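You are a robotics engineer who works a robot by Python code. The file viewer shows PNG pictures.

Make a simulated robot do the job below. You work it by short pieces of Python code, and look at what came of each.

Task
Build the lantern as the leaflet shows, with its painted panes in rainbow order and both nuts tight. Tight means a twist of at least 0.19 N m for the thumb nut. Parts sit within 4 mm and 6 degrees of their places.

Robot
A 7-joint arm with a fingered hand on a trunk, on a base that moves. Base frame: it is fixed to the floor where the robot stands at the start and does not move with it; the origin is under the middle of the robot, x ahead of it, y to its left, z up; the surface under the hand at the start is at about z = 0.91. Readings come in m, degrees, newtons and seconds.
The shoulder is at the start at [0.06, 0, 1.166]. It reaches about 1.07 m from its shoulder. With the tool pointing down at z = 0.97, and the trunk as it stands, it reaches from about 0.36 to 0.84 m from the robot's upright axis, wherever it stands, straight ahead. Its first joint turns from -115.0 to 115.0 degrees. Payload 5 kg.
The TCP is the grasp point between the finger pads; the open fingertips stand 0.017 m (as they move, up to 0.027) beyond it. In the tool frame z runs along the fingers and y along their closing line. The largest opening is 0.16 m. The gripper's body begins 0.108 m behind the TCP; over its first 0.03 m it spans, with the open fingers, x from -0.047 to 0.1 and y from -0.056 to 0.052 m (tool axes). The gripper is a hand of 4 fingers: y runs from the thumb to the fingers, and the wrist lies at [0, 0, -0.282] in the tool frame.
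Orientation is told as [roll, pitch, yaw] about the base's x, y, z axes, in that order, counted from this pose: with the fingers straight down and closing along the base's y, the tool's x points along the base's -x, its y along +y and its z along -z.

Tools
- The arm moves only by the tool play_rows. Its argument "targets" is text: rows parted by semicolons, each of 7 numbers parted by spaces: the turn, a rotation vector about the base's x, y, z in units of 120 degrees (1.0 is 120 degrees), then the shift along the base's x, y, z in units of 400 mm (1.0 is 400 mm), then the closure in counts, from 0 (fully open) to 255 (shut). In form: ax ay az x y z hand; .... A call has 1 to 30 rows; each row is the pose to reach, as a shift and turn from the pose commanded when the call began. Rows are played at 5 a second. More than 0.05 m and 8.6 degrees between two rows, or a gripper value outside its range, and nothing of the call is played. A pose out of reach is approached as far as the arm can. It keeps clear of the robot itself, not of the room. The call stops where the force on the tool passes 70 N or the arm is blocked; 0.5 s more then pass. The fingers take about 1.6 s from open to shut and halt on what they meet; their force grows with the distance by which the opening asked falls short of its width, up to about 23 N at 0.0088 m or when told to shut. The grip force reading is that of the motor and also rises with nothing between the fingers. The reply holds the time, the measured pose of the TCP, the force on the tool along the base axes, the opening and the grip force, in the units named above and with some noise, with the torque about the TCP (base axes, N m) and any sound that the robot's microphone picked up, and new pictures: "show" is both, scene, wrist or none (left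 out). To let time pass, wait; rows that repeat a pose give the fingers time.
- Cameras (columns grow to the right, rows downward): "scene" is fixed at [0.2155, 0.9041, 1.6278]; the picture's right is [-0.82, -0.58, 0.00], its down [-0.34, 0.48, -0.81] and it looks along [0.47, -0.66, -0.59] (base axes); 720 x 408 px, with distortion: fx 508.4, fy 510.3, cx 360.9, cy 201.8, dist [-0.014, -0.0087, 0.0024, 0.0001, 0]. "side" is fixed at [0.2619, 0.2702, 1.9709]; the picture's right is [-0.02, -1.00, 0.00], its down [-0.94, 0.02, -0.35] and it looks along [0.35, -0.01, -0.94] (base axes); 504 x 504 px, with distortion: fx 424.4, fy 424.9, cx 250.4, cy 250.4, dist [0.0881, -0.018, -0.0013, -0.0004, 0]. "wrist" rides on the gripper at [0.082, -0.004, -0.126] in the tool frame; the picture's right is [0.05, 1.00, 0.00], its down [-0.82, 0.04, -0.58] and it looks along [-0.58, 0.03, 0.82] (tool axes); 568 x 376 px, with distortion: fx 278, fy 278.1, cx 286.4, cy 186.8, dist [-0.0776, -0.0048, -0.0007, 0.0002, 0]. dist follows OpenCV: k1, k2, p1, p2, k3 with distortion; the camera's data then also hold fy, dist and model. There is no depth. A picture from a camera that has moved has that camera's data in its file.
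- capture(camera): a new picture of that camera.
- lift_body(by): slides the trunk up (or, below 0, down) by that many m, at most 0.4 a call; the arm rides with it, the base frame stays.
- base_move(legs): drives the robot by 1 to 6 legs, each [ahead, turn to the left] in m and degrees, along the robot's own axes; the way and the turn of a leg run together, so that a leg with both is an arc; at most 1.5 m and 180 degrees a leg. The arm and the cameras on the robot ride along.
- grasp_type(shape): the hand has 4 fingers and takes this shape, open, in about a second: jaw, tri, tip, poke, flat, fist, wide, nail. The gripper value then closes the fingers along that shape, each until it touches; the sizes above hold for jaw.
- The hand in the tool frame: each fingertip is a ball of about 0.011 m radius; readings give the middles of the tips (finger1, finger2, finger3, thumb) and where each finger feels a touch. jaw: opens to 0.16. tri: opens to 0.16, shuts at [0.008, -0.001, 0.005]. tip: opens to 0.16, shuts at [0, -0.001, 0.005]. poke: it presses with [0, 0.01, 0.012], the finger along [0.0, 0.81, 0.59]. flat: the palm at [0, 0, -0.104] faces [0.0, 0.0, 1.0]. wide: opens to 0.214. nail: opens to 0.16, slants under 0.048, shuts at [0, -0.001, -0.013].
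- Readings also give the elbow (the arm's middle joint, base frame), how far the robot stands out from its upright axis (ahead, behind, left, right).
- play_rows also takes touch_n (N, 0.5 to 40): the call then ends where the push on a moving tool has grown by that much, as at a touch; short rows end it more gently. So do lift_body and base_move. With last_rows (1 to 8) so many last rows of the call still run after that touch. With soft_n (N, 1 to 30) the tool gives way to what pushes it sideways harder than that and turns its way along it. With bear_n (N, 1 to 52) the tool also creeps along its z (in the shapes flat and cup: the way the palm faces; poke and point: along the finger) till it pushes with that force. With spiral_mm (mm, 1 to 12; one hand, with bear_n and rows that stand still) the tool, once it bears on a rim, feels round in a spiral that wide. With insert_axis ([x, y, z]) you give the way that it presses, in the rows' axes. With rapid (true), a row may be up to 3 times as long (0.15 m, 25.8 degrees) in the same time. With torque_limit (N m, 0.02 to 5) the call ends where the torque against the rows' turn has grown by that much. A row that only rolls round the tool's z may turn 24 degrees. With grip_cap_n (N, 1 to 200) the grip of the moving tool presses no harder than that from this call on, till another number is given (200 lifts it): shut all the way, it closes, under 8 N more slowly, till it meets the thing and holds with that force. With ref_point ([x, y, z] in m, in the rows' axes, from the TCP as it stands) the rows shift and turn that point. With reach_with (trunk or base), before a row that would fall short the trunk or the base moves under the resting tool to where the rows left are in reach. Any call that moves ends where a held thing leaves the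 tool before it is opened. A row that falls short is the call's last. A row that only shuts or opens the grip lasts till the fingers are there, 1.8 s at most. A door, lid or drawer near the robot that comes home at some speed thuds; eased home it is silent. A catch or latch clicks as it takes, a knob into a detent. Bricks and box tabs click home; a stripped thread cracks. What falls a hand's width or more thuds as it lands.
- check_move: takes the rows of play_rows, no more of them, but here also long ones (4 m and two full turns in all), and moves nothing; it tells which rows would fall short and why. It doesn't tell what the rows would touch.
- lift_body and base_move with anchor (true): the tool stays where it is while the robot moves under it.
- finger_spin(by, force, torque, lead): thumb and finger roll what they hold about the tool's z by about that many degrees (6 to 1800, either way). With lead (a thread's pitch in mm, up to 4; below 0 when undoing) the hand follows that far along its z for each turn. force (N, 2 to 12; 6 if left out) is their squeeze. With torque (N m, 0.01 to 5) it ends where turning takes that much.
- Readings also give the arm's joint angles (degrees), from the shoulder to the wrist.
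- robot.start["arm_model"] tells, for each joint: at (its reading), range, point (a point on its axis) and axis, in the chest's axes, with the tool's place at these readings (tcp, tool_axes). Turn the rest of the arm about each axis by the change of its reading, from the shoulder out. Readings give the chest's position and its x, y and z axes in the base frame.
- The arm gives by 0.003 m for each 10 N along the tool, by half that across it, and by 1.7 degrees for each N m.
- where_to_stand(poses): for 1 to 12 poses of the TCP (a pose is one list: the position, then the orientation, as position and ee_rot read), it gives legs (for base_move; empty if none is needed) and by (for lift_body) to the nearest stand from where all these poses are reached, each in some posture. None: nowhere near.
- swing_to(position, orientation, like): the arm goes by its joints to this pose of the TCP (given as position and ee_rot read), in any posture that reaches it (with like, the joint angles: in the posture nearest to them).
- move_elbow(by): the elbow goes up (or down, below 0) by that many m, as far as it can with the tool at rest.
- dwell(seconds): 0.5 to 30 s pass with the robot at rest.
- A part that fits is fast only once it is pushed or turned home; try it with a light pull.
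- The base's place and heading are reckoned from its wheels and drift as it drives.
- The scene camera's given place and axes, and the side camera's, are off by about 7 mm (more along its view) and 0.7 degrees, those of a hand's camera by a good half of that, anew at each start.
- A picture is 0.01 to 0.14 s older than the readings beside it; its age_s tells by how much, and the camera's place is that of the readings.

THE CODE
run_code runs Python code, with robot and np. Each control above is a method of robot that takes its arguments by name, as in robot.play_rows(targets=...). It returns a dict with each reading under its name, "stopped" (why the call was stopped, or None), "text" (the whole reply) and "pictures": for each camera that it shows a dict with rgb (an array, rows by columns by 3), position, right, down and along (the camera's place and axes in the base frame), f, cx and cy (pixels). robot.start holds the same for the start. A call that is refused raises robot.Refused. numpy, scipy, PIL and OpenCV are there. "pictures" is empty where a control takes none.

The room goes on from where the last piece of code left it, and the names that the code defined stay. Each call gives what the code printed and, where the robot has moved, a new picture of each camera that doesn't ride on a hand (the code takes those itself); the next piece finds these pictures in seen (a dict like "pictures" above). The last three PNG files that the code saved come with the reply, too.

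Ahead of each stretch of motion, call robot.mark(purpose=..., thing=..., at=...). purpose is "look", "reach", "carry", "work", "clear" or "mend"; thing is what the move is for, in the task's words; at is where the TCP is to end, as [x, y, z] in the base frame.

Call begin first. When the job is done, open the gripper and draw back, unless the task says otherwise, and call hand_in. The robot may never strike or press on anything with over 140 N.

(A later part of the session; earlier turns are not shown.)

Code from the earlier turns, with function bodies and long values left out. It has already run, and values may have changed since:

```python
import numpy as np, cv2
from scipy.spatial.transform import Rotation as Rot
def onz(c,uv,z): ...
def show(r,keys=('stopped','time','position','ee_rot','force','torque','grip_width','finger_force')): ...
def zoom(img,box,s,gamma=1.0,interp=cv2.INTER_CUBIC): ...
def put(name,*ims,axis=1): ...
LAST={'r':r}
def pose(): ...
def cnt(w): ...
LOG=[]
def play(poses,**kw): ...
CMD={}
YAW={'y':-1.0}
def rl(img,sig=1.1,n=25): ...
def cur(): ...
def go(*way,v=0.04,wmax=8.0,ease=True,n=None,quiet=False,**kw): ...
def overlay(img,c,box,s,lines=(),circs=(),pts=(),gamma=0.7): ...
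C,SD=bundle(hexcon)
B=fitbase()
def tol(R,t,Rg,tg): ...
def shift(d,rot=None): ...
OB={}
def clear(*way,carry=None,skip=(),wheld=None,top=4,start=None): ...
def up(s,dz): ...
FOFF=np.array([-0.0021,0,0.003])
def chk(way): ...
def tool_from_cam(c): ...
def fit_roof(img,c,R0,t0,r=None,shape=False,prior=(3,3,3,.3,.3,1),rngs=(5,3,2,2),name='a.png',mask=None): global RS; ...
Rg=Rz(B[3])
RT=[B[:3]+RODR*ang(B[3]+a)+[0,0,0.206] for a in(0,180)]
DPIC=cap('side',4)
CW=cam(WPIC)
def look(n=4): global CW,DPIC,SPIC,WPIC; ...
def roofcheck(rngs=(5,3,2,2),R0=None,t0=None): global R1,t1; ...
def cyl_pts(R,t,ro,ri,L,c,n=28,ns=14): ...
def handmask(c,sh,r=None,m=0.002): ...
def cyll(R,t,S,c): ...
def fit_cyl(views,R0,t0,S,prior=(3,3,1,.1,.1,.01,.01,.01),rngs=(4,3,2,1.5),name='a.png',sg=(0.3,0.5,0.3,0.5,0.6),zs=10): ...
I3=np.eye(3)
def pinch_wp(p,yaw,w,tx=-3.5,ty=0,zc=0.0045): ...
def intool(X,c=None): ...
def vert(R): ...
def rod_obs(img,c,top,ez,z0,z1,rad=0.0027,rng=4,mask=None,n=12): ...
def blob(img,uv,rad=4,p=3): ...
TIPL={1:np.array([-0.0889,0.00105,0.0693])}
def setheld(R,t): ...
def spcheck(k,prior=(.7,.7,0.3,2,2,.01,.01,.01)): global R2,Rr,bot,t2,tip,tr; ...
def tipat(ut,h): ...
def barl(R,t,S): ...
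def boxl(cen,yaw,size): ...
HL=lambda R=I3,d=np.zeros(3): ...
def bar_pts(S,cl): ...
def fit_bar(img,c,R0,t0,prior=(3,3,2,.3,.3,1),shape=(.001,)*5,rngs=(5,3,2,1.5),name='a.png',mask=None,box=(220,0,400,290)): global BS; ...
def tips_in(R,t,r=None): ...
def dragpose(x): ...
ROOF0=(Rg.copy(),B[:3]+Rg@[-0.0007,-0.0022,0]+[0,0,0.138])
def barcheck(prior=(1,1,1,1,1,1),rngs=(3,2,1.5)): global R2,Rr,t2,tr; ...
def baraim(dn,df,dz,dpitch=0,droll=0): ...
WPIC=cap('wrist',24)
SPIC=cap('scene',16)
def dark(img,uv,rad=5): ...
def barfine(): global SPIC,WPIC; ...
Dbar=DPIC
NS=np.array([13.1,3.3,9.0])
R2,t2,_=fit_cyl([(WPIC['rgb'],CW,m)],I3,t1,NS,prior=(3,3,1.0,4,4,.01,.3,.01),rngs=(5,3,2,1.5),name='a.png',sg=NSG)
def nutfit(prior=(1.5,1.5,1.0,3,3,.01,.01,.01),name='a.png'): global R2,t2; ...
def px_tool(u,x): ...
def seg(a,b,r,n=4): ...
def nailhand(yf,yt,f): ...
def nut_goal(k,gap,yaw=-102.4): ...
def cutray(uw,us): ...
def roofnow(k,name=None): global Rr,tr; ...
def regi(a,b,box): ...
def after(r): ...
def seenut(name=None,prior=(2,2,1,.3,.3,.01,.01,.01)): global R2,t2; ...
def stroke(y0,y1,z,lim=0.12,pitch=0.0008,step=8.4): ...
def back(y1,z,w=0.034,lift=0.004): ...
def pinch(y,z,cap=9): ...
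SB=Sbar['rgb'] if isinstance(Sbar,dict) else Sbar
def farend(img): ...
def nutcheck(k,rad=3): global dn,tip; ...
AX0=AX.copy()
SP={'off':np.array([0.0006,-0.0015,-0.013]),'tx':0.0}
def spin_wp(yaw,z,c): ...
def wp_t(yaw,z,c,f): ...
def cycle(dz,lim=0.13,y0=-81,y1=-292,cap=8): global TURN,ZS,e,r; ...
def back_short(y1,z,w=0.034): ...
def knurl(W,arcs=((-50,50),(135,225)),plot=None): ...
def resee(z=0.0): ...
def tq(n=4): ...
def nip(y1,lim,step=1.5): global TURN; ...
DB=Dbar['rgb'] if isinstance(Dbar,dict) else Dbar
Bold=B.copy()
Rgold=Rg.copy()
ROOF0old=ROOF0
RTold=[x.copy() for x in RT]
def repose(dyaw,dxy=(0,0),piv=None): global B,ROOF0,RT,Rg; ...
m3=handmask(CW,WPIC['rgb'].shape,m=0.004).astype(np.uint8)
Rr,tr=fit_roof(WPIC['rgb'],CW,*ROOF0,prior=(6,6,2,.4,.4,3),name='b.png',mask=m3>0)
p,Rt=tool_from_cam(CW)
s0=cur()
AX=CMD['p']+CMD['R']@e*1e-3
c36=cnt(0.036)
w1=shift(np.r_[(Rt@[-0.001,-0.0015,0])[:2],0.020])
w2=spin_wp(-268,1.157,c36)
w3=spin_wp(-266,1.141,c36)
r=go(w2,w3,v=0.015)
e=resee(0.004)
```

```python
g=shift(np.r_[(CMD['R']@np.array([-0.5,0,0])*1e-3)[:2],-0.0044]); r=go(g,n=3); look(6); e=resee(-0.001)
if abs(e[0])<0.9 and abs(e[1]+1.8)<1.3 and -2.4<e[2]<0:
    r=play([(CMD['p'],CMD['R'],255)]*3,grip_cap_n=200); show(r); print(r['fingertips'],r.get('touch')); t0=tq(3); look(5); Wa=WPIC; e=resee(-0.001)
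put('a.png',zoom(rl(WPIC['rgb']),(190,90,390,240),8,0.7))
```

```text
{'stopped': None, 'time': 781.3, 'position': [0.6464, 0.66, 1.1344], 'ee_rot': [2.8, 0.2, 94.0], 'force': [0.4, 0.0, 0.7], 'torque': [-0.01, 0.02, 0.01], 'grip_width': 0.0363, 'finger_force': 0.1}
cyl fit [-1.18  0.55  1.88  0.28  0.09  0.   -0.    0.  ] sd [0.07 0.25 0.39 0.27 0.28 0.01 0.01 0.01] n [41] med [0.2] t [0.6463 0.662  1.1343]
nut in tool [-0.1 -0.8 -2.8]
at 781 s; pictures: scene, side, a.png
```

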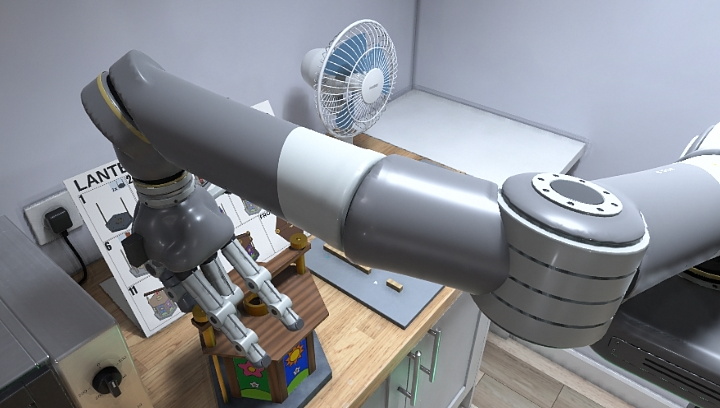

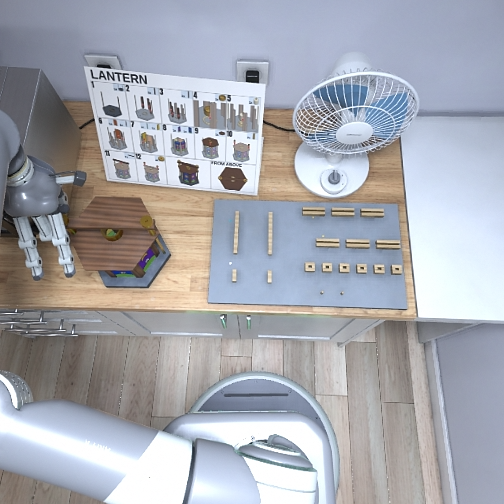

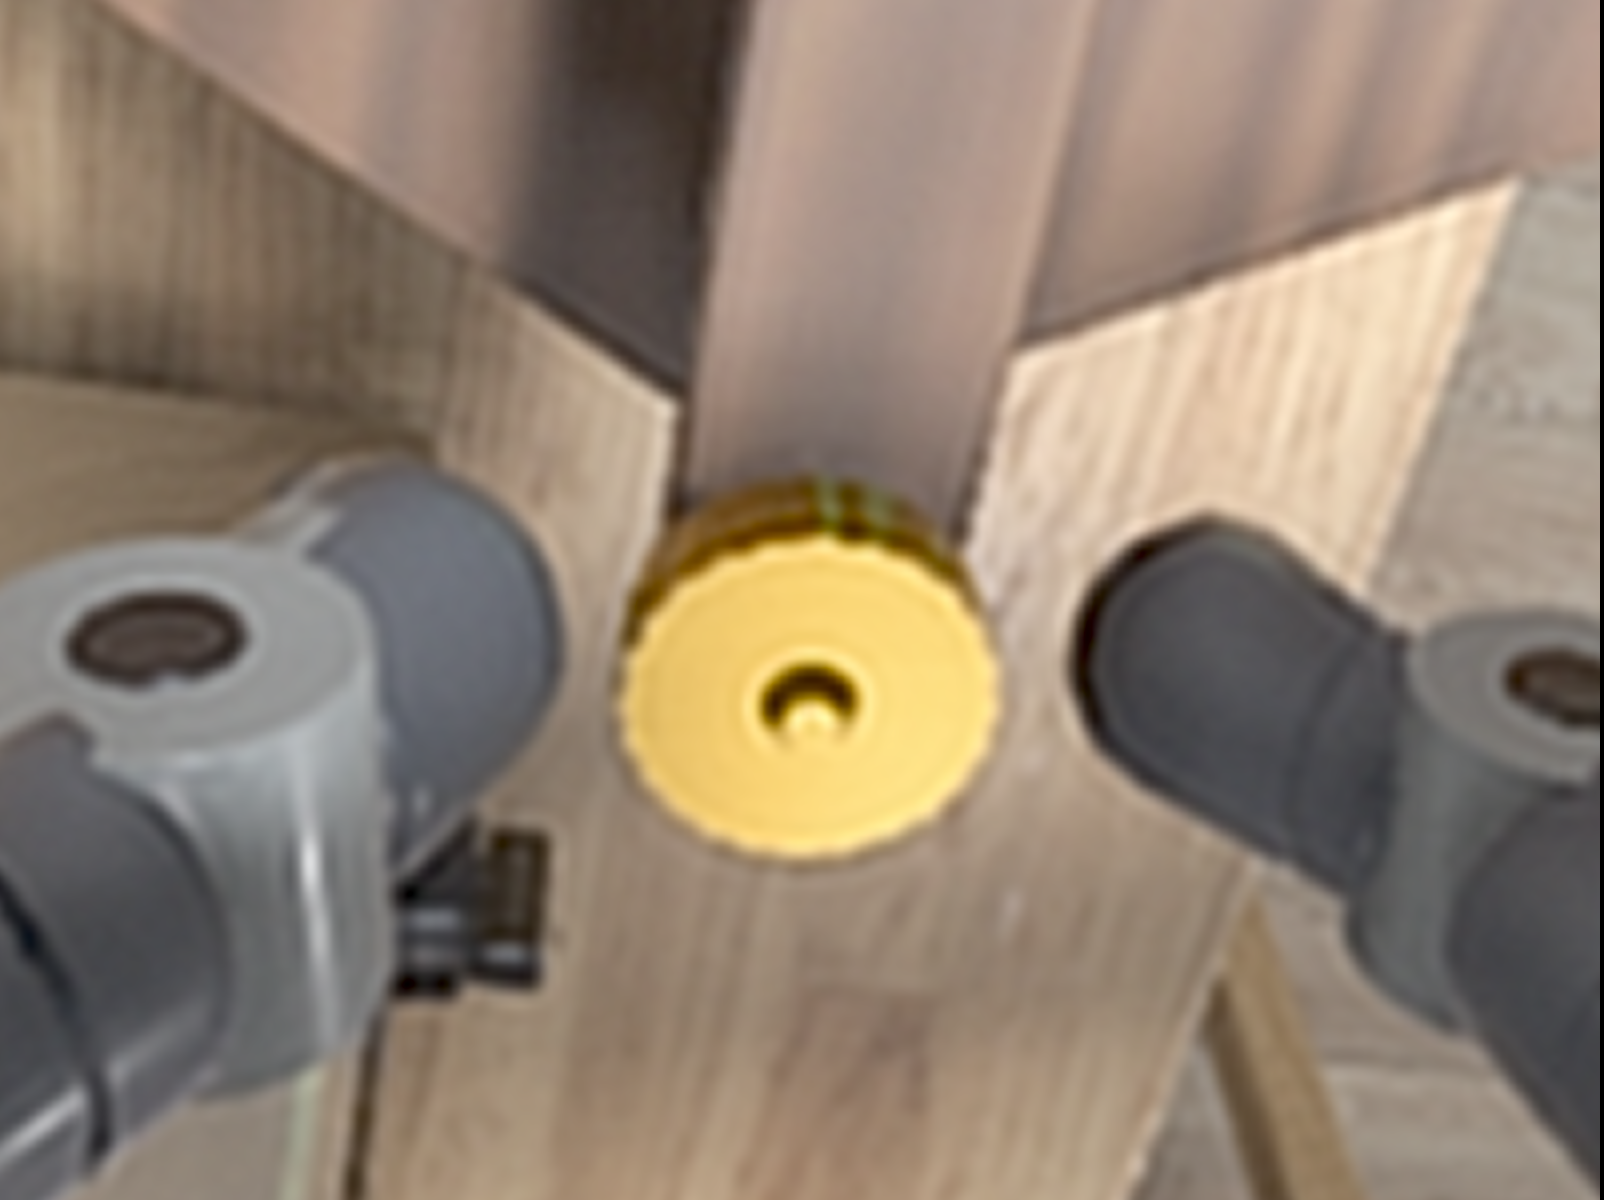

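```python
r=play([(CMD['p'],CMD['R'],255)]*3,grip_cap_n=200); show(r); print(r['fingertips'],r.get('touch')); t0=tq(3); look(5); Wa=WPIC; e=resee(-0.002)
put('a.png',zoom(rl(WPIC['rgb']),(190,90,390,240),8,0.7))
```

```text
{'stopped': None, 'time': 783.2, 'position': [0.6468, 0.6595, 1.134], 'ee_rot': [2.8, 0.2, 94.0], 'force': [0.7, -1.7, -0.8], 'torque': [0.01, 0.0, -0.01], 'grip_width': 0.0223, 'finger_force': 23.3}
[[0.0297, 0.1028, 0.0013], [-0.0007, 0.0202, 0.0052], [-0.03, 0.1036, 0.0], [0.0006, -0.0225, 0.0023]] [None, [-0.0015, 0.0117, 0.0052], None, [-0.0022, -0.014, 0.0042]]
tz [-0.01, 0.01, -0.02] F [1.23, -1.57, 0.05] 0.0223 [-0.0007, 0.0202, 0.0052] [0.0006, -0.0225, 0.0023]
cyl fit [-1.6   0.74  1.6   0.14 -0.04  0.   -0.    0.  ] sd [0.11 0.31 0.48 0.28 0.28 0.01 0.01 0.01] n [30] med [0.11] t [0.6464 0.6617 1.1347]
nut in tool [-0.3 -0.4 -3.5]
at 785 s; pictures: scene, side, a.png
```

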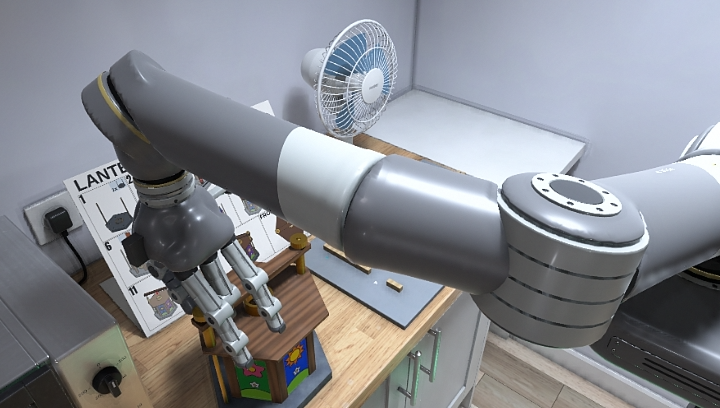

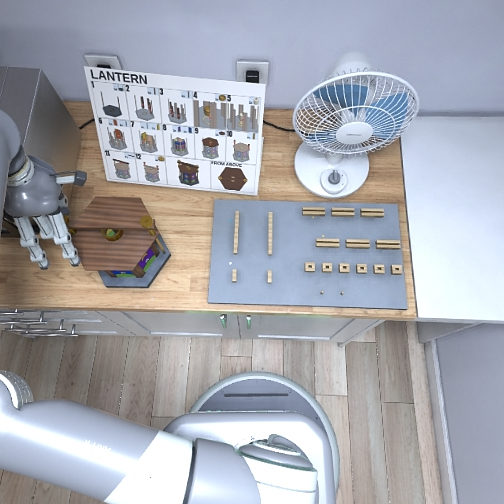

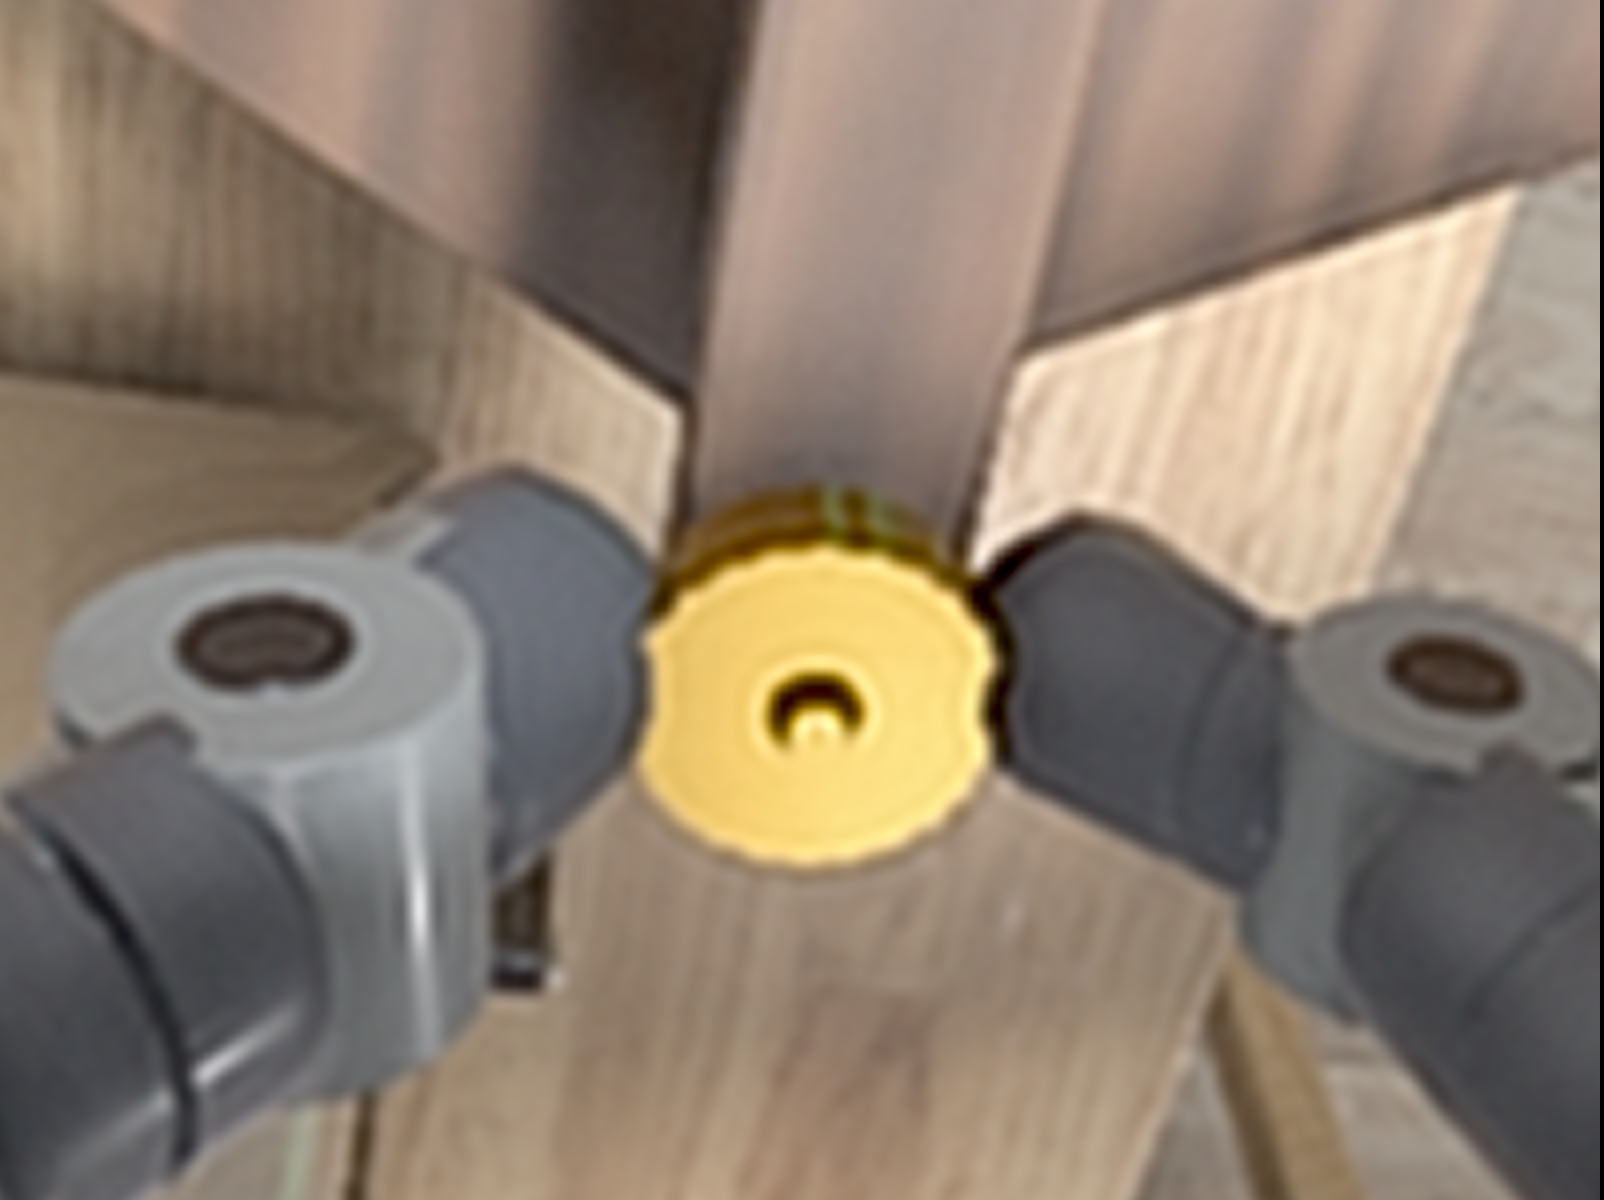

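```python
robot.mark(purpose='work',thing='second thumb nut',at=[float(v) for v in CMD['p']])
def load(goal=0.215,nmax=4,da=3.0):
    global t0,e
    ex0=e[0]; z0=e[2]
    for i in range(nmax):
        a=float(np.clip((goal+0.02-t0)/0.034,1.2,da))
        r=nip(cur()[3]-a,max(round(0.27-t0,2),0.05)); t0=tq(3); look(3); e=seenut(); print('mean twist %.3f'%t0)
        if t0>=goal or abs(e[0]-ex0)>1.2 or abs(e[2]-z0)>2 or LAST['r']['grip_width']<0.0185: break
load()
put('a.png',zoom(rl(Wa['rgb']),(245,135,335,210),10,0.7),zoom(rl(WPIC['rgb']),(245,135,335,210),10,0.7))
```

```text
{'stopped': None, 'time': 785.4, 'position': [0.6468, 0.6597, 1.1343], 'ee_rot': [2.9, 0.3, 91.3], 'force': [-0.7, -2.8, 0.4], 'torque': [-0.03, 0.0, 0.03], 'grip_width': 0.0221, 'finger_force': 23.0}
[None, [-0.0005, 0.0114, 0.0051], None, [-0.0019, -0.0133, 0.0039]] None turned 3.0
tz [0.04, -0.02, 0.05] F [-1.3, -1.78, 0.13] 0.0221 [-0.0007, 0.0202, 0.0052] [0.0006, -0.0225, 0.0023]
cyl fit [ 0.01 -0.53  0.24  0.01 -0.02  0.   -0.    0.  ] sd [0.1  0.31 0.47 0.28 0.28 0.01 0.01 0.01] n [31] med [0.11] t [0.6467 0.6623 1.1354]
nut in tool [ 0.2 -0.4 -3.8]
mean twist 0.023
{'stopped': None, 'time': 787.6, 'position': [0.6467, 0.6599, 1.1344], 'ee_rot': [3.0, 0.4, 88.1], 'force': [-0.9, -2.0, -1.0], 'torque': [-0.03, 0.0, 0.06], 'grip_width': 0.022, 'finger_force': 23.5}
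[None, [0.0013, 0.0115, 0.0053], None, [-0.0032, -0.0137, 0.0036]] None turned 3.0
tz [0.04, 0.01, 0.01] F [-0.32, -2.39, -0.03] 0.0219 [-0.0007, 0.0202, 0.0052] [0.0006, -0.0225, 0.0023]
cyl fit [ 0.   -0.06 -0.29 -0.01  0.05  0.   -0.    0.  ] sd [0.09 0.31 0.47 0.28 0.28 0.01 0.01 0.01] n [32] med [0.14] t [0.646  0.6612 1.1358]
nut in tool [ 0.2 -0.4 -3.5]
mean twist 0.020
{'stopped': None, 'time': 789.8, 'position': [0.6458, 0.6589, 1.1352], 'ee_rot': [2.9, 0.6, 85.2], 'force': [0.5, -4.3, -0.6], 'torque': [0.0, 0.0, -0.01], 'grip_width': 0.0214, 'finger_force': 22.9}
[None, [0.0012, 0.0126, 0.0052], None, [-0.0019, -0.0131, 0.0034]] None turned 3.0
tz [0.01, -0.01, 0.0] F [0.24, -3.22, 0.47] 0.0214 [0.0003, 0.0188, 0.0059] [-0.0005, -0.0228, 0.002]
cyl fit [ 0.28  0.57 -0.09  0.07 -0.    0.   -0.    0.  ] sd [0.09 0.35 0.52 0.28 0.29 0.01 0.01 0.01] n [29] med [0.22] t [0.6464 0.6616 1.1352]
nut in tool [-0.4 -0.6 -3.4]
mean twist 0.000
{'stopped': None, 'time': 791.8, 'position': [0.6458, 0.6591, 1.1351], 'ee_rot': [3.3, 0.2, 82.5], 'force': [-0.3, -2.0, 0.7], 'torque': [-0.01, -0.03, 0.08], 'grip_width': 0.0215, 'finger_force': 23.1}
[None, [0.0017, 0.0128, 0.0049], None, [-0.0028, -0.0131, 0.004]] None turned 3.0
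tz [0.03, 0.04, 0.01] F [0.44, -3.59, -0.18] 0.0215 [0.0003, 0.0188, 0.0059] [-0.0003, -0.0219, 0.0028]
cyl fit [-0.07  0.11 -0.3   0.   -0.05 -0.   -0.    0.  ] sd [0.08 0.34 0.5  0.28 0.28 0.01 0.01 0.01] n [29] med [0.12] t [0.6463 0.6616 1.1354]
nut in tool [-0.5 -0.6 -3.1]
mean twist 0.027
at 793 s; pictures: scene, side, a.png
```

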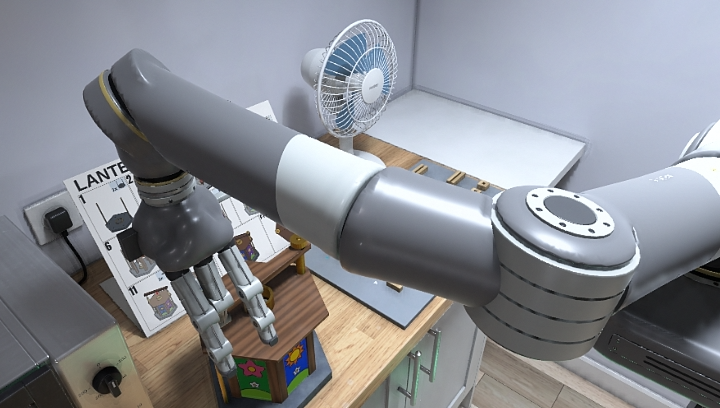

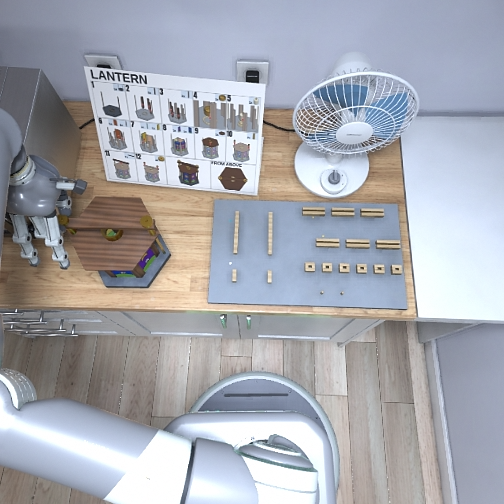

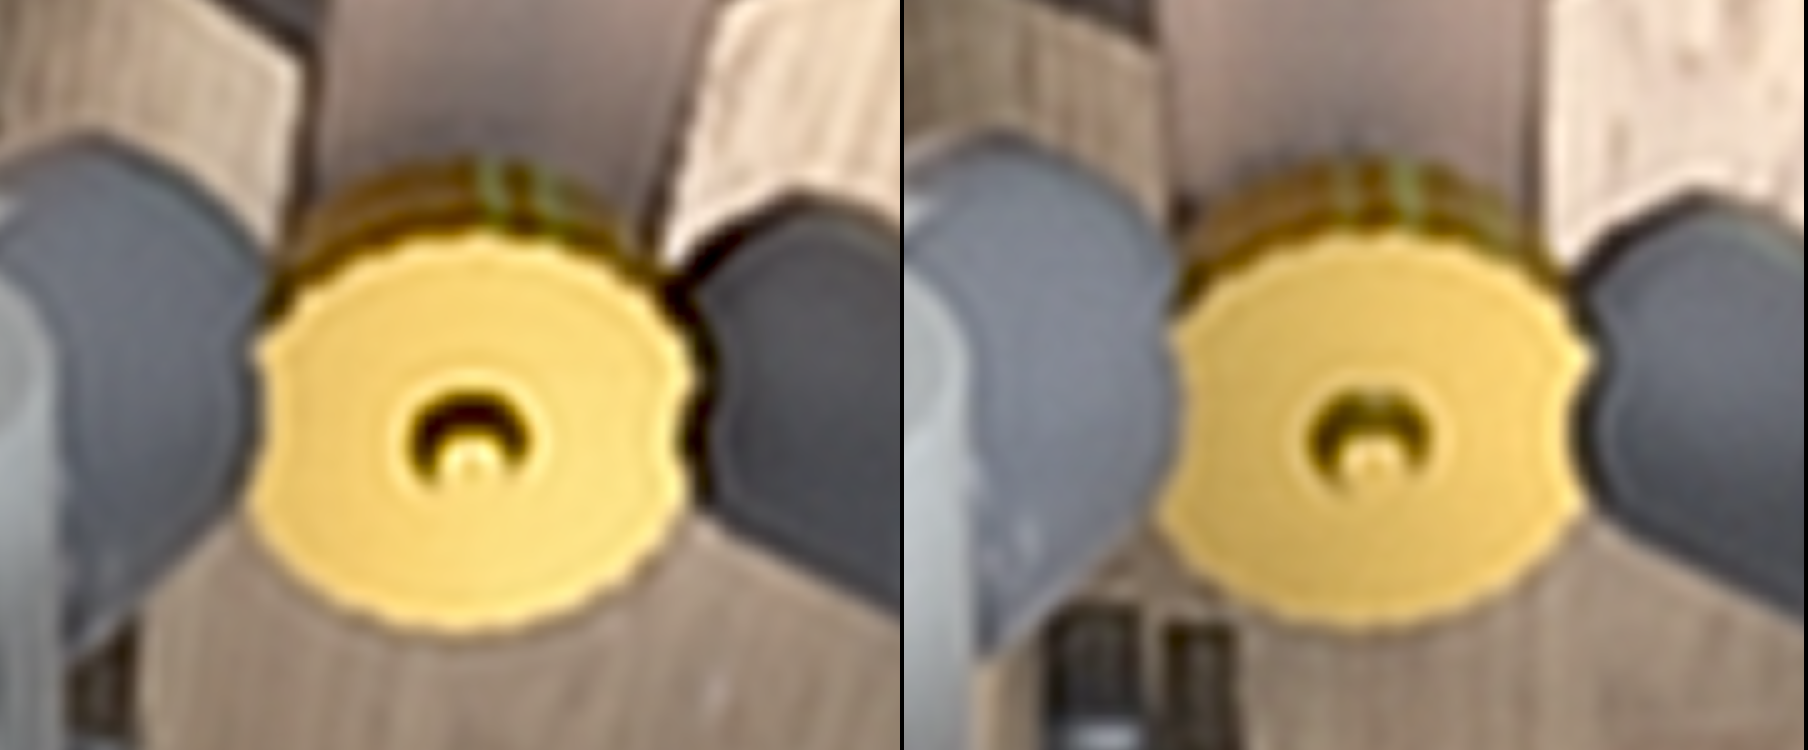

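```python
import inspect
look(5)
r=LAST['r']; print(r['text'])
from PIL import Image
Image.fromarray(np.uint8(np.clip(rl(WPIC['rgb']),0,255))).resize((1136,752),Image.BICUBIC).save('a.png')
Image.fromarray(np.uint8(np.clip(rl(SPIC['rgb']),0,255))).resize((1440,816),Image.BICUBIC).save('b.png')
for l in LOG[-14:]:
    print(l.get('time'), l.get('stopped'), l.get('position'), l.get('ee_rot'), l.get('torque'), l.get('force'), l.get('grip_width'))
```

```text
time: 793.3
position: [0.6458, 0.6591, 1.1351]
ee_rot: [3.3, 0.3, 82.3]
force: [1.4, -3.5, 0.4]
mean force: [0.44, -3.59, -0.18]
torque: [-0.04, -0.04, 0.01]
grip_width: 0.0215
finger_force: 23.1
shape: tip
fingertips: [[0.0295, 0.0949, 0.004], [0.0003, 0.0188, 0.0059], [-0.0298, 0.0946, 0.0035], [-0.0003, -0.0219, 0.0028]]
touch: [-, [0.0012, 0.0115, 0.0057], -, [-0.0022, -0.0134, 0.0043]]
joint angles: [-78.1, 80.1, -92.4, 75.1, 39.6, 121.3, 147.3]
elbow: [0.2717, 0.6114, 1.3758]
trunk travel left (down, up): [-0.915, 0.075]
robot x, y, heading: [0.0871, 0.25, -1.3]
stands out: [0.634, 0.302, 0.487, 0.345]
chest position: [0.0873, 0.2492, 1.3083]
chest axes: [[0.9998, -0.0186, -0.0003], [0.0186, 0.9998, -0.0001], [0.0003, 0.0001, 1.0]]
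760.8 None [0.6748, 0.6627, 1.1395] [2.8, -0.2, 63.8] [-0.04, 0.0, -0.02] [-0.2, 0.1, 0.8] 0.0328
762.5 None [0.6746, 0.6586, 1.1358] [2.8, -0.3, 92.2] [-0.01, 0.02, 0.0] [-0.5, -0.5, 0.3] 0.0326
764.9 None [0.6749, 0.6586, 1.1338] [3.0, -0.3, 92.2] [-0.01, 0.01, 0.14] [1.2, -0.2, 0.1] 0.02
767.3 stopped in row 3: the torque grew by the amount asked; the commanded pose is now the measured one [0.6749, 0.6587, 1.1338] [3.0, -0.2, 88.1] [0.02, -0.08, 0.26] [2.3, 0.7, 0.1] 0.0197
774.0 stopped in row 14: the torque grew by the amount asked; the commanded pose is now the measured one [0.6748, 0.6612, 1.1402] [3.1, -0.7, 69.3] [-0.03, -0.01, -0.01] [-0.5, -0.3, -0.2] 0.0081
777.7 None [0.6777, 0.663, 1.1596] [2.9, -0.6, 69.4] [-0.03, -0.03, -0.03] [0.4, -0.8, 0.2] 0.0
778.9 None [0.6779, 0.6633, 1.1594] [2.9, -0.6, 69.4] [0.0, 0.02, -0.02] [-0.1, 0.3, 0.0] 0.0358
780.5 None [0.6448, 0.6588, 1.1414] [2.7, 0.2, 94.2] [-0.01, 0.02, 0.0] [-0.5, 0.8, 0.1] 0.0363
781.3 None [0.6464, 0.66, 1.1344] [2.8, 0.2, 94.0] [-0.01, 0.02, 0.01] [0.4, 0.0, 0.7] 0.0363
783.2 None [0.6468, 0.6595, 1.134] [2.8, 0.2, 94.0] [0.01, 0.0, -0.01] [0.7, -1.7, -0.8] 0.0223
785.4 None [0.6468, 0.6597, 1.1343] [2.9, 0.3, 91.3] [-0.03, 0.0, 0.03] [-0.7, -2.8, 0.4] 0.0221
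787.6 None [0.6467, 0.6599, 1.1344] [3.0, 0.4, 88.1] [-0.03, 0.0, 0.06] [-0.9, -2.0, -1.0] 0.022
789.8 None [0.6458, 0.6589, 1.1352] [2.9, 0.6, 85.2] [0.0, 0.0, -0.01] [0.5, -4.3, -0.6] 0.0214
791.8 None [0.6458, 0.6591, 1.1351] [3.3, 0.2, 82.5] [-0.01, -0.03, 0.08] [-0.3, -2.0, 0.7] 0.0215
at 793 s; pictures: a.png, b.png
```

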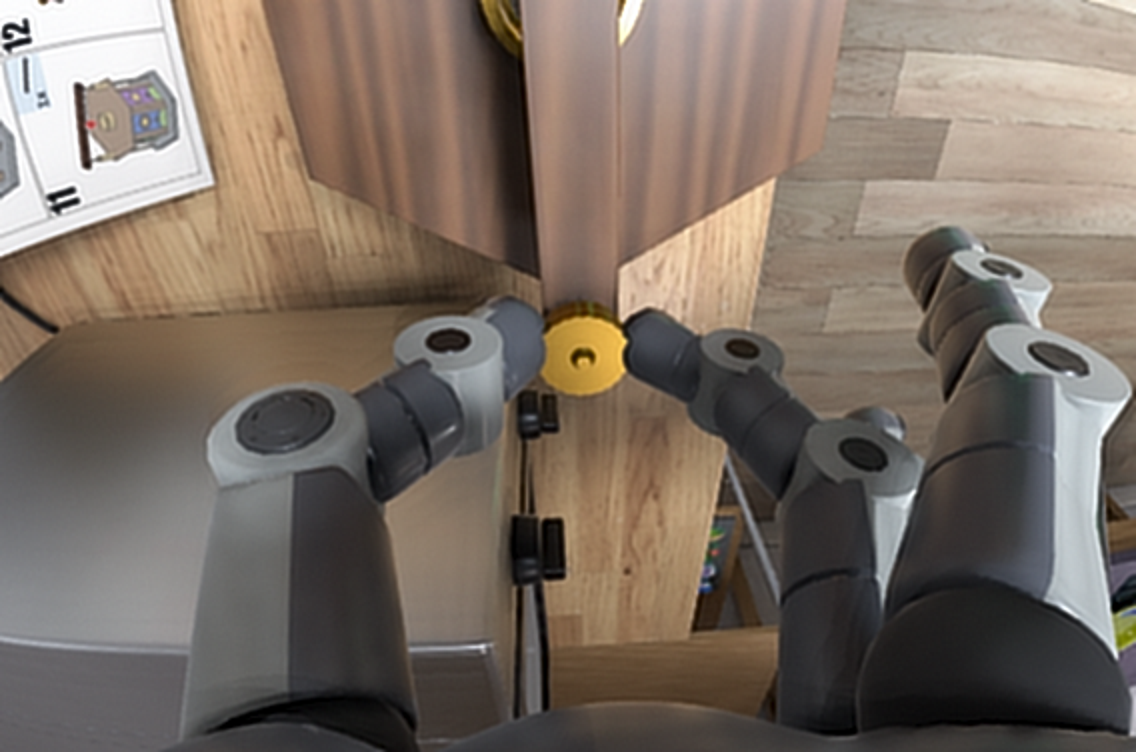

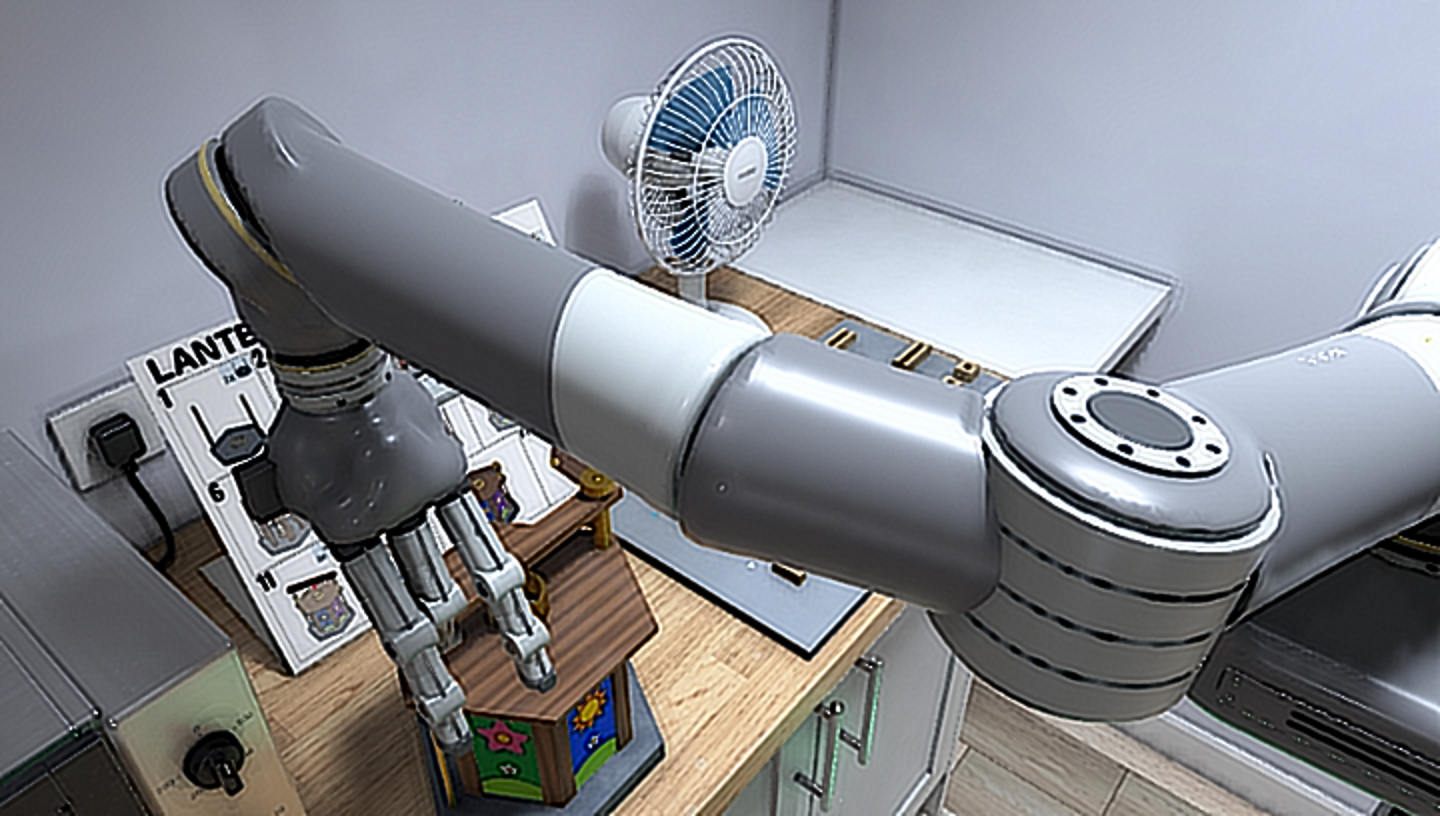

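```python
look(12); WB0=(WPIC['rgb'].copy(),CW); e=seenut(); t2B=t2.copy(); Spre=SPIC['rgb'].copy(); Dpre=DPIC['rgb'].copy()
if 'OBold' not in globals():
    OBold=dict(OB)
    piv=np.r_[RTold[0][:2],0]; Qs=Rot.from_euler('z',10.2,degrees=True).as_matrix()
    for k in ['rod0','rod180','base','post120','post60','post0','post180','post300','post240','Lred','Lora','Lyel','Lgrn','Lblu','Lpur','roof','chim','bar','sp180','sp0']:
        OB[k]=(lambda f:(lambda P:f((P-piv)@Qs+piv)))(OBold[k])
print(OB['nut0'](np.array([[0.640,0.483,1.15],[0.66,0.483,1.13]])),OB['bar'](np.array([[0.6467,0.6597,1.15],[0.6467+0.02,0.6597,1.118],[0.6467-0.02,0.6597,1.118]])))
print(cur(),AX0,t2)
AXB=AX.copy()
AX=np.r_[AX0[:2],AX[2]]
c=cnt(0.036); s=cur(); s[6]=c
w1=up(s,0.012); w1[3]+=2
w2=up(s,0.028); w2[1]-=0.015; w2[3]+=22
w3=spin_wp(-100,1.162,c); w3[1]+=0.02
w4=spin_wp(-66,1.152,c)
w5=spin_wp(-56,1.146,c)
WAY=[w1,w2,w3,w4,w5]
clear(*WAY,start=s,top=8); chk(WAY)
```

```text
cyl fit [-0.01  0.01 -0.03  0.02 -0.03  0.   -0.    0.  ] sd [0.08 0.34 0.5  0.28 0.28 0.01 0.01 0.01] n [30] med [0.13] t [0.6463 0.6616 1.1354]
nut in tool [-0.5 -0.5 -3.1]
[0.013  0.0086] [0.0281 0.009  0.009 ]
[   0.6445    0.6606    1.1366 -278.       -3.        0.      255.    ] [0.6405 0.4838 1.1255] [0.6463 0.6616 1.1354]
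clear: hand-nut0 10mm @0.99 [-2.0, -30.0, -11.0]; hand-rod180 16mm @0.00 [-2.0, -30.0, -11.0]; hand-rod0 18mm @0.99 [-2.0, -30.0, -11.0]; hand-bar 21mm @0.00 [-2.0, -30.0, -11.0]; hand-sp180 31mm @0.00 [-2.0, -30.0, -11.0]; hand-sp0 34mm @0.99 [-2.0, -30.0, -11.0]; hand-roof 69mm @0.00 [-2.0, -30.0, -11.0]; hand-chim 70mm @0.62 [-2.0, -30.0, -11.0]
every row is in reach
at 793 s; pictures: scene, side
```

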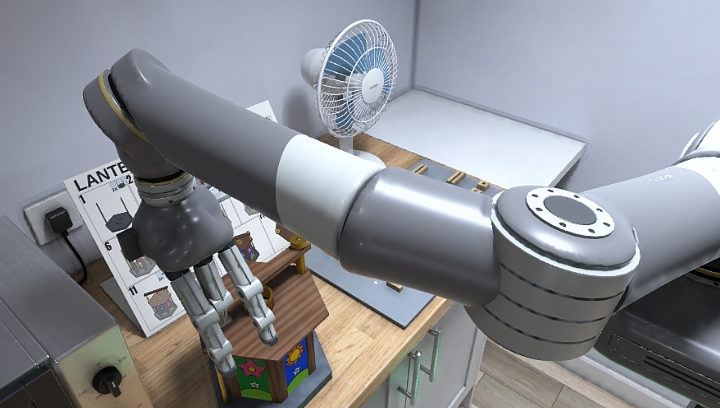

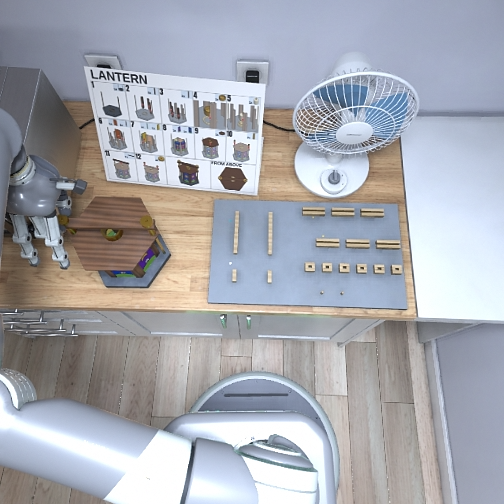

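```python
robot.mark(purpose="reach",thing="first thumb nut",at=[float(x) for x in spin_wp(-56,1.139,0)[:3]])
r=play([(CMD['p'],CMD['R'],c)],grip_cap_n=200); show(r)
if r['grip_width']>0.03 and not r['stopped']:
    look(10); WB1=(WPIC['rgb'].copy(),CW)
    w4=spin_wp(-68,1.154,c); w3=spin_wp(-105,1.164,c); w3[1]+=0.02
    r=go(w1,w2,w3,w4); print(r['joint angles'],r.get('touch'))
    look(6); setheld(I3,np.array([0.640,0.4835,1.1350])); e=seenut(prior=(4,4,1,.3,.3,.01,.01,.01))
    put('a.png',overlay(rl(WPIC['rgb']),CW,(205,90,375,235),6,cyll(R2,t2,NS,CW)))
```

```text
{'stopped': None, 'time': 794.8, 'position': [0.6449, 0.6598, 1.1359], 'ee_rot': [3.4, 0.2, 82.3], 'force': [0.3, 0.4, 0.5], 'torque': [-0.02, 0.02, 0.02], 'grip_width': 0.0364, 'finger_force': 0.0}
{'stopped': None, 'time': 801.0, 'position': [0.6429, 0.4825, 1.1527], 'ee_rot': [2.9, 0.3, -67.8], 'force': [0.2, 0.0, 0.6], 'torque': [0.02, 0.01, 0.01], 'grip_width': 0.0365, 'finger_force': 0.1}
[-61.9, 32.1, -46.0, 102.4, 11.1, 63.9, -36.2] None
cyl fit [ 0.42 -3.11 -2.51  0.06  0.19 -0.    0.    0.  ] sd [0.17 0.27 0.53 0.28 0.29 0.01 0.01 0.01] n [37] med [0.39] t [0.6404 0.4804 1.1325]
nut in tool [ 0.3 -4.3 16.9]
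at 801 s; pictures: scene, side, a.png
```

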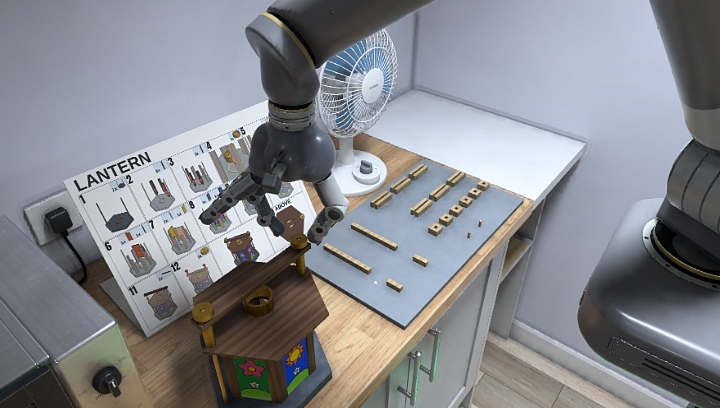

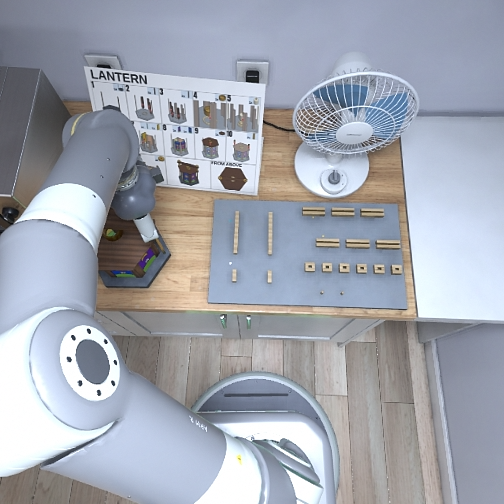

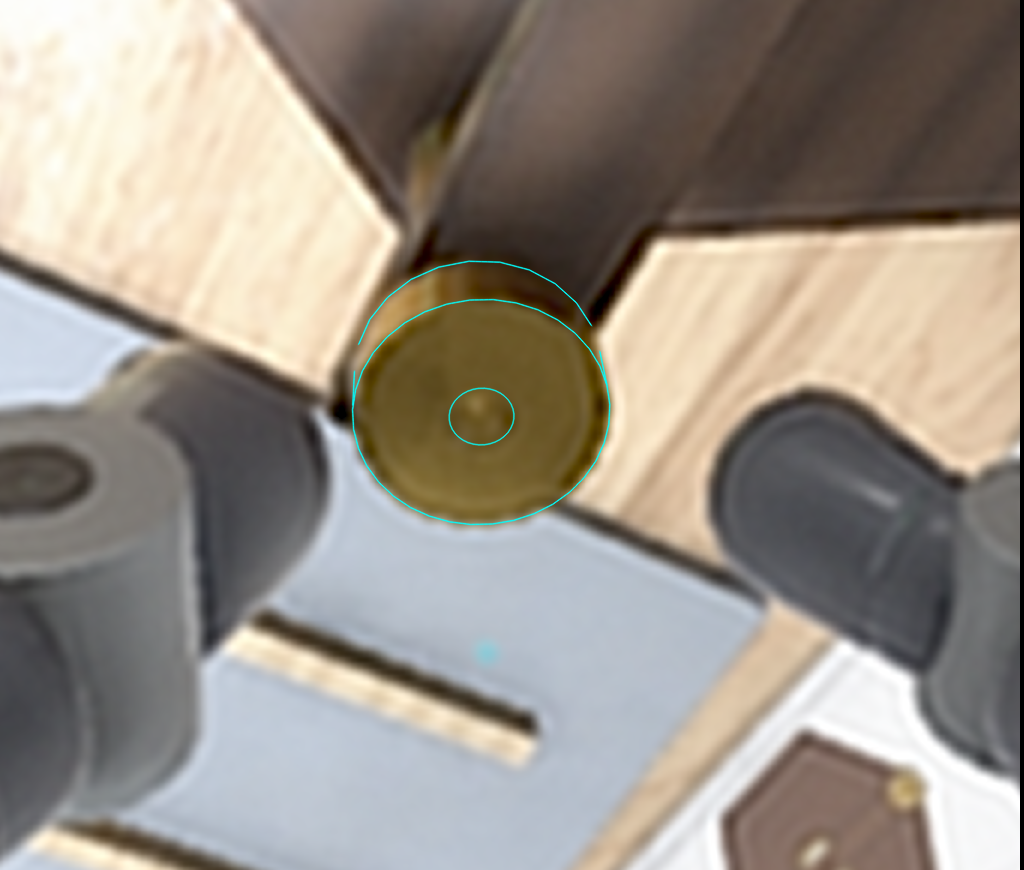

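```python
look(12); Smid=SPIC['rgb'].copy()
print(FOFF)
im=rl(SPIC['rgb'])
put('a.png',overlay(im,C['S'],(175,220,345,408),5.5,cyll(I3,np.array([0.640,0.4824,1.135]),NS,C['S'])+cyll(I3,np.array([0.6467,0.6597,1.135]),NS,C['S'])))
Image.fromarray(np.uint8(np.clip(rl(WPIC['rgb']),0,255))).resize((1136,752),Image.BICUBIC).save('b.png')
```

```text
[-0.0021  0.      0.003 ]
at 801 s; pictures: a.png, b.png
```

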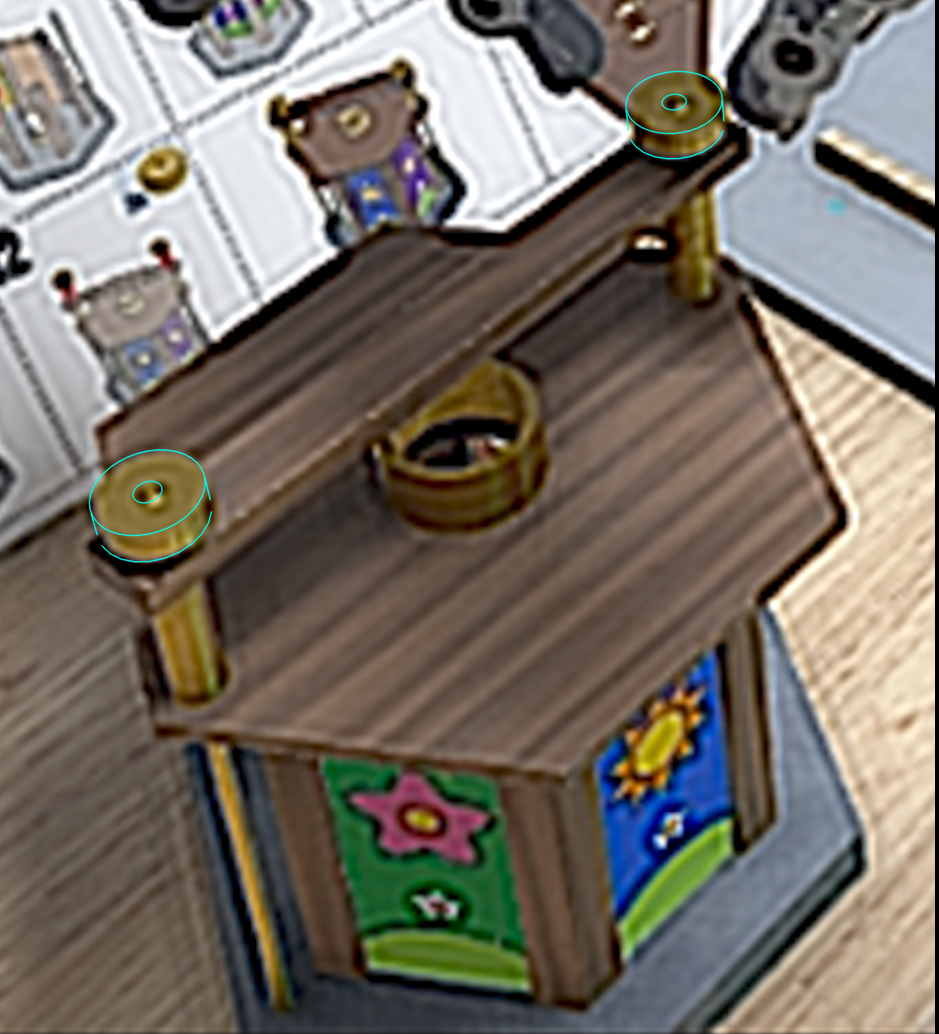

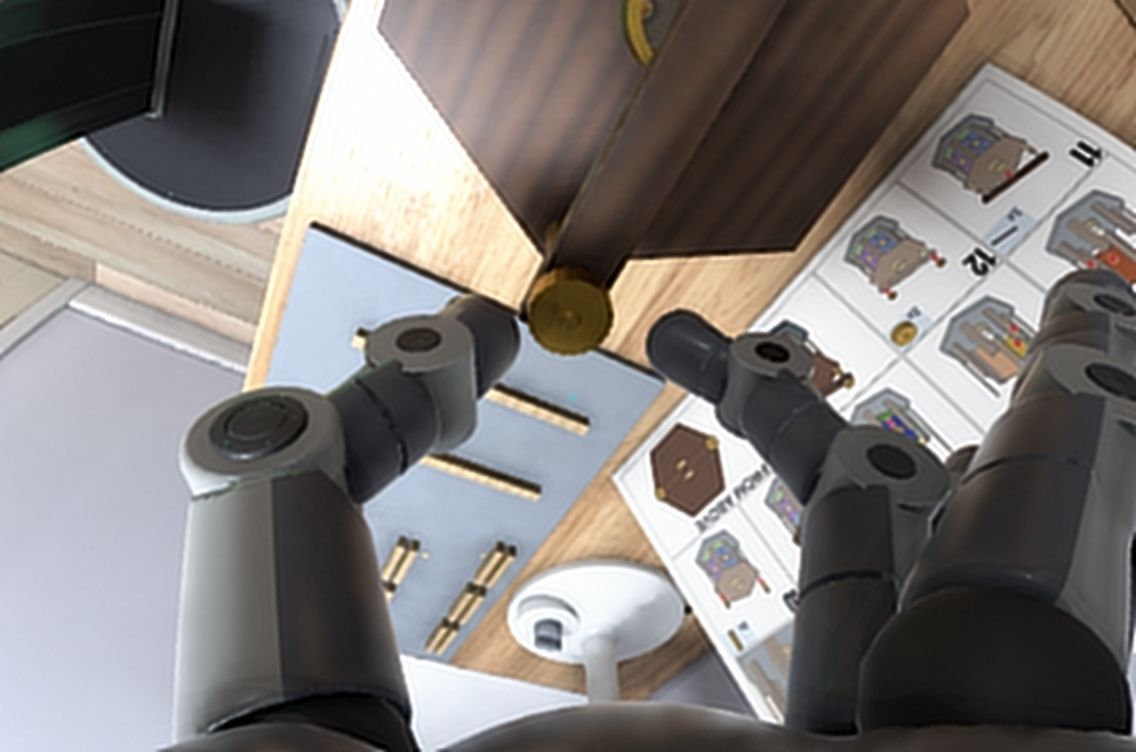

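```python
p,R=pose(); X=p+R@np.array([0.9,-4.3,15.8])*1e-3; print(X,AX0,p-CMD['p'])
AX=np.r_[X[:2],AX[2]]
ZS=1.1397
r=go(spin_wp(-57,ZS,cnt(0.034)),v=0.008); print(r['joint angles'],r.get('touch'))
look(8); p,Rt=tool_from_cam(CW); setheld(I3,p+Rt@(FOFF+[0.0005,-0.002,0.0025])); e=seenut()
put('a.png',overlay(rl(WPIC['rgb']),CW,(205,100,375,245),6,cyll(R2,t2,NS,CW)))
```

```text
[0.6393 0.4821 1.1367] [0.6405 0.4838 1.1255] [ 0.001  -0.0019 -0.0013]
{'stopped': None, 'time': 802.3, 'position': [0.6423, 0.4829, 1.1403], 'ee_rot': [2.7, 0.2, -57.0], 'force': [0.3, -0.3, 0.0], 'torque': [-0.01, 0.0, -0.03], 'grip_width': 0.0365, 'finger_force': 0.1}
[-59.4, 32.3, -42.9, 103.2, 11.6, 61.7, -46.6] None
cyl fit [-0.54  0.8  -1.13 -0.09  0.1  -0.    0.    0.  ] sd [0.2  0.21 0.45 0.28 0.28 0.01 0.01 0.01] n [37] med [0.21] t [0.6403 0.4811 1.1327]
nut in tool [ 1.5 -2.1  3.6]
at 802 s; pictures: scene, side, a.png
```

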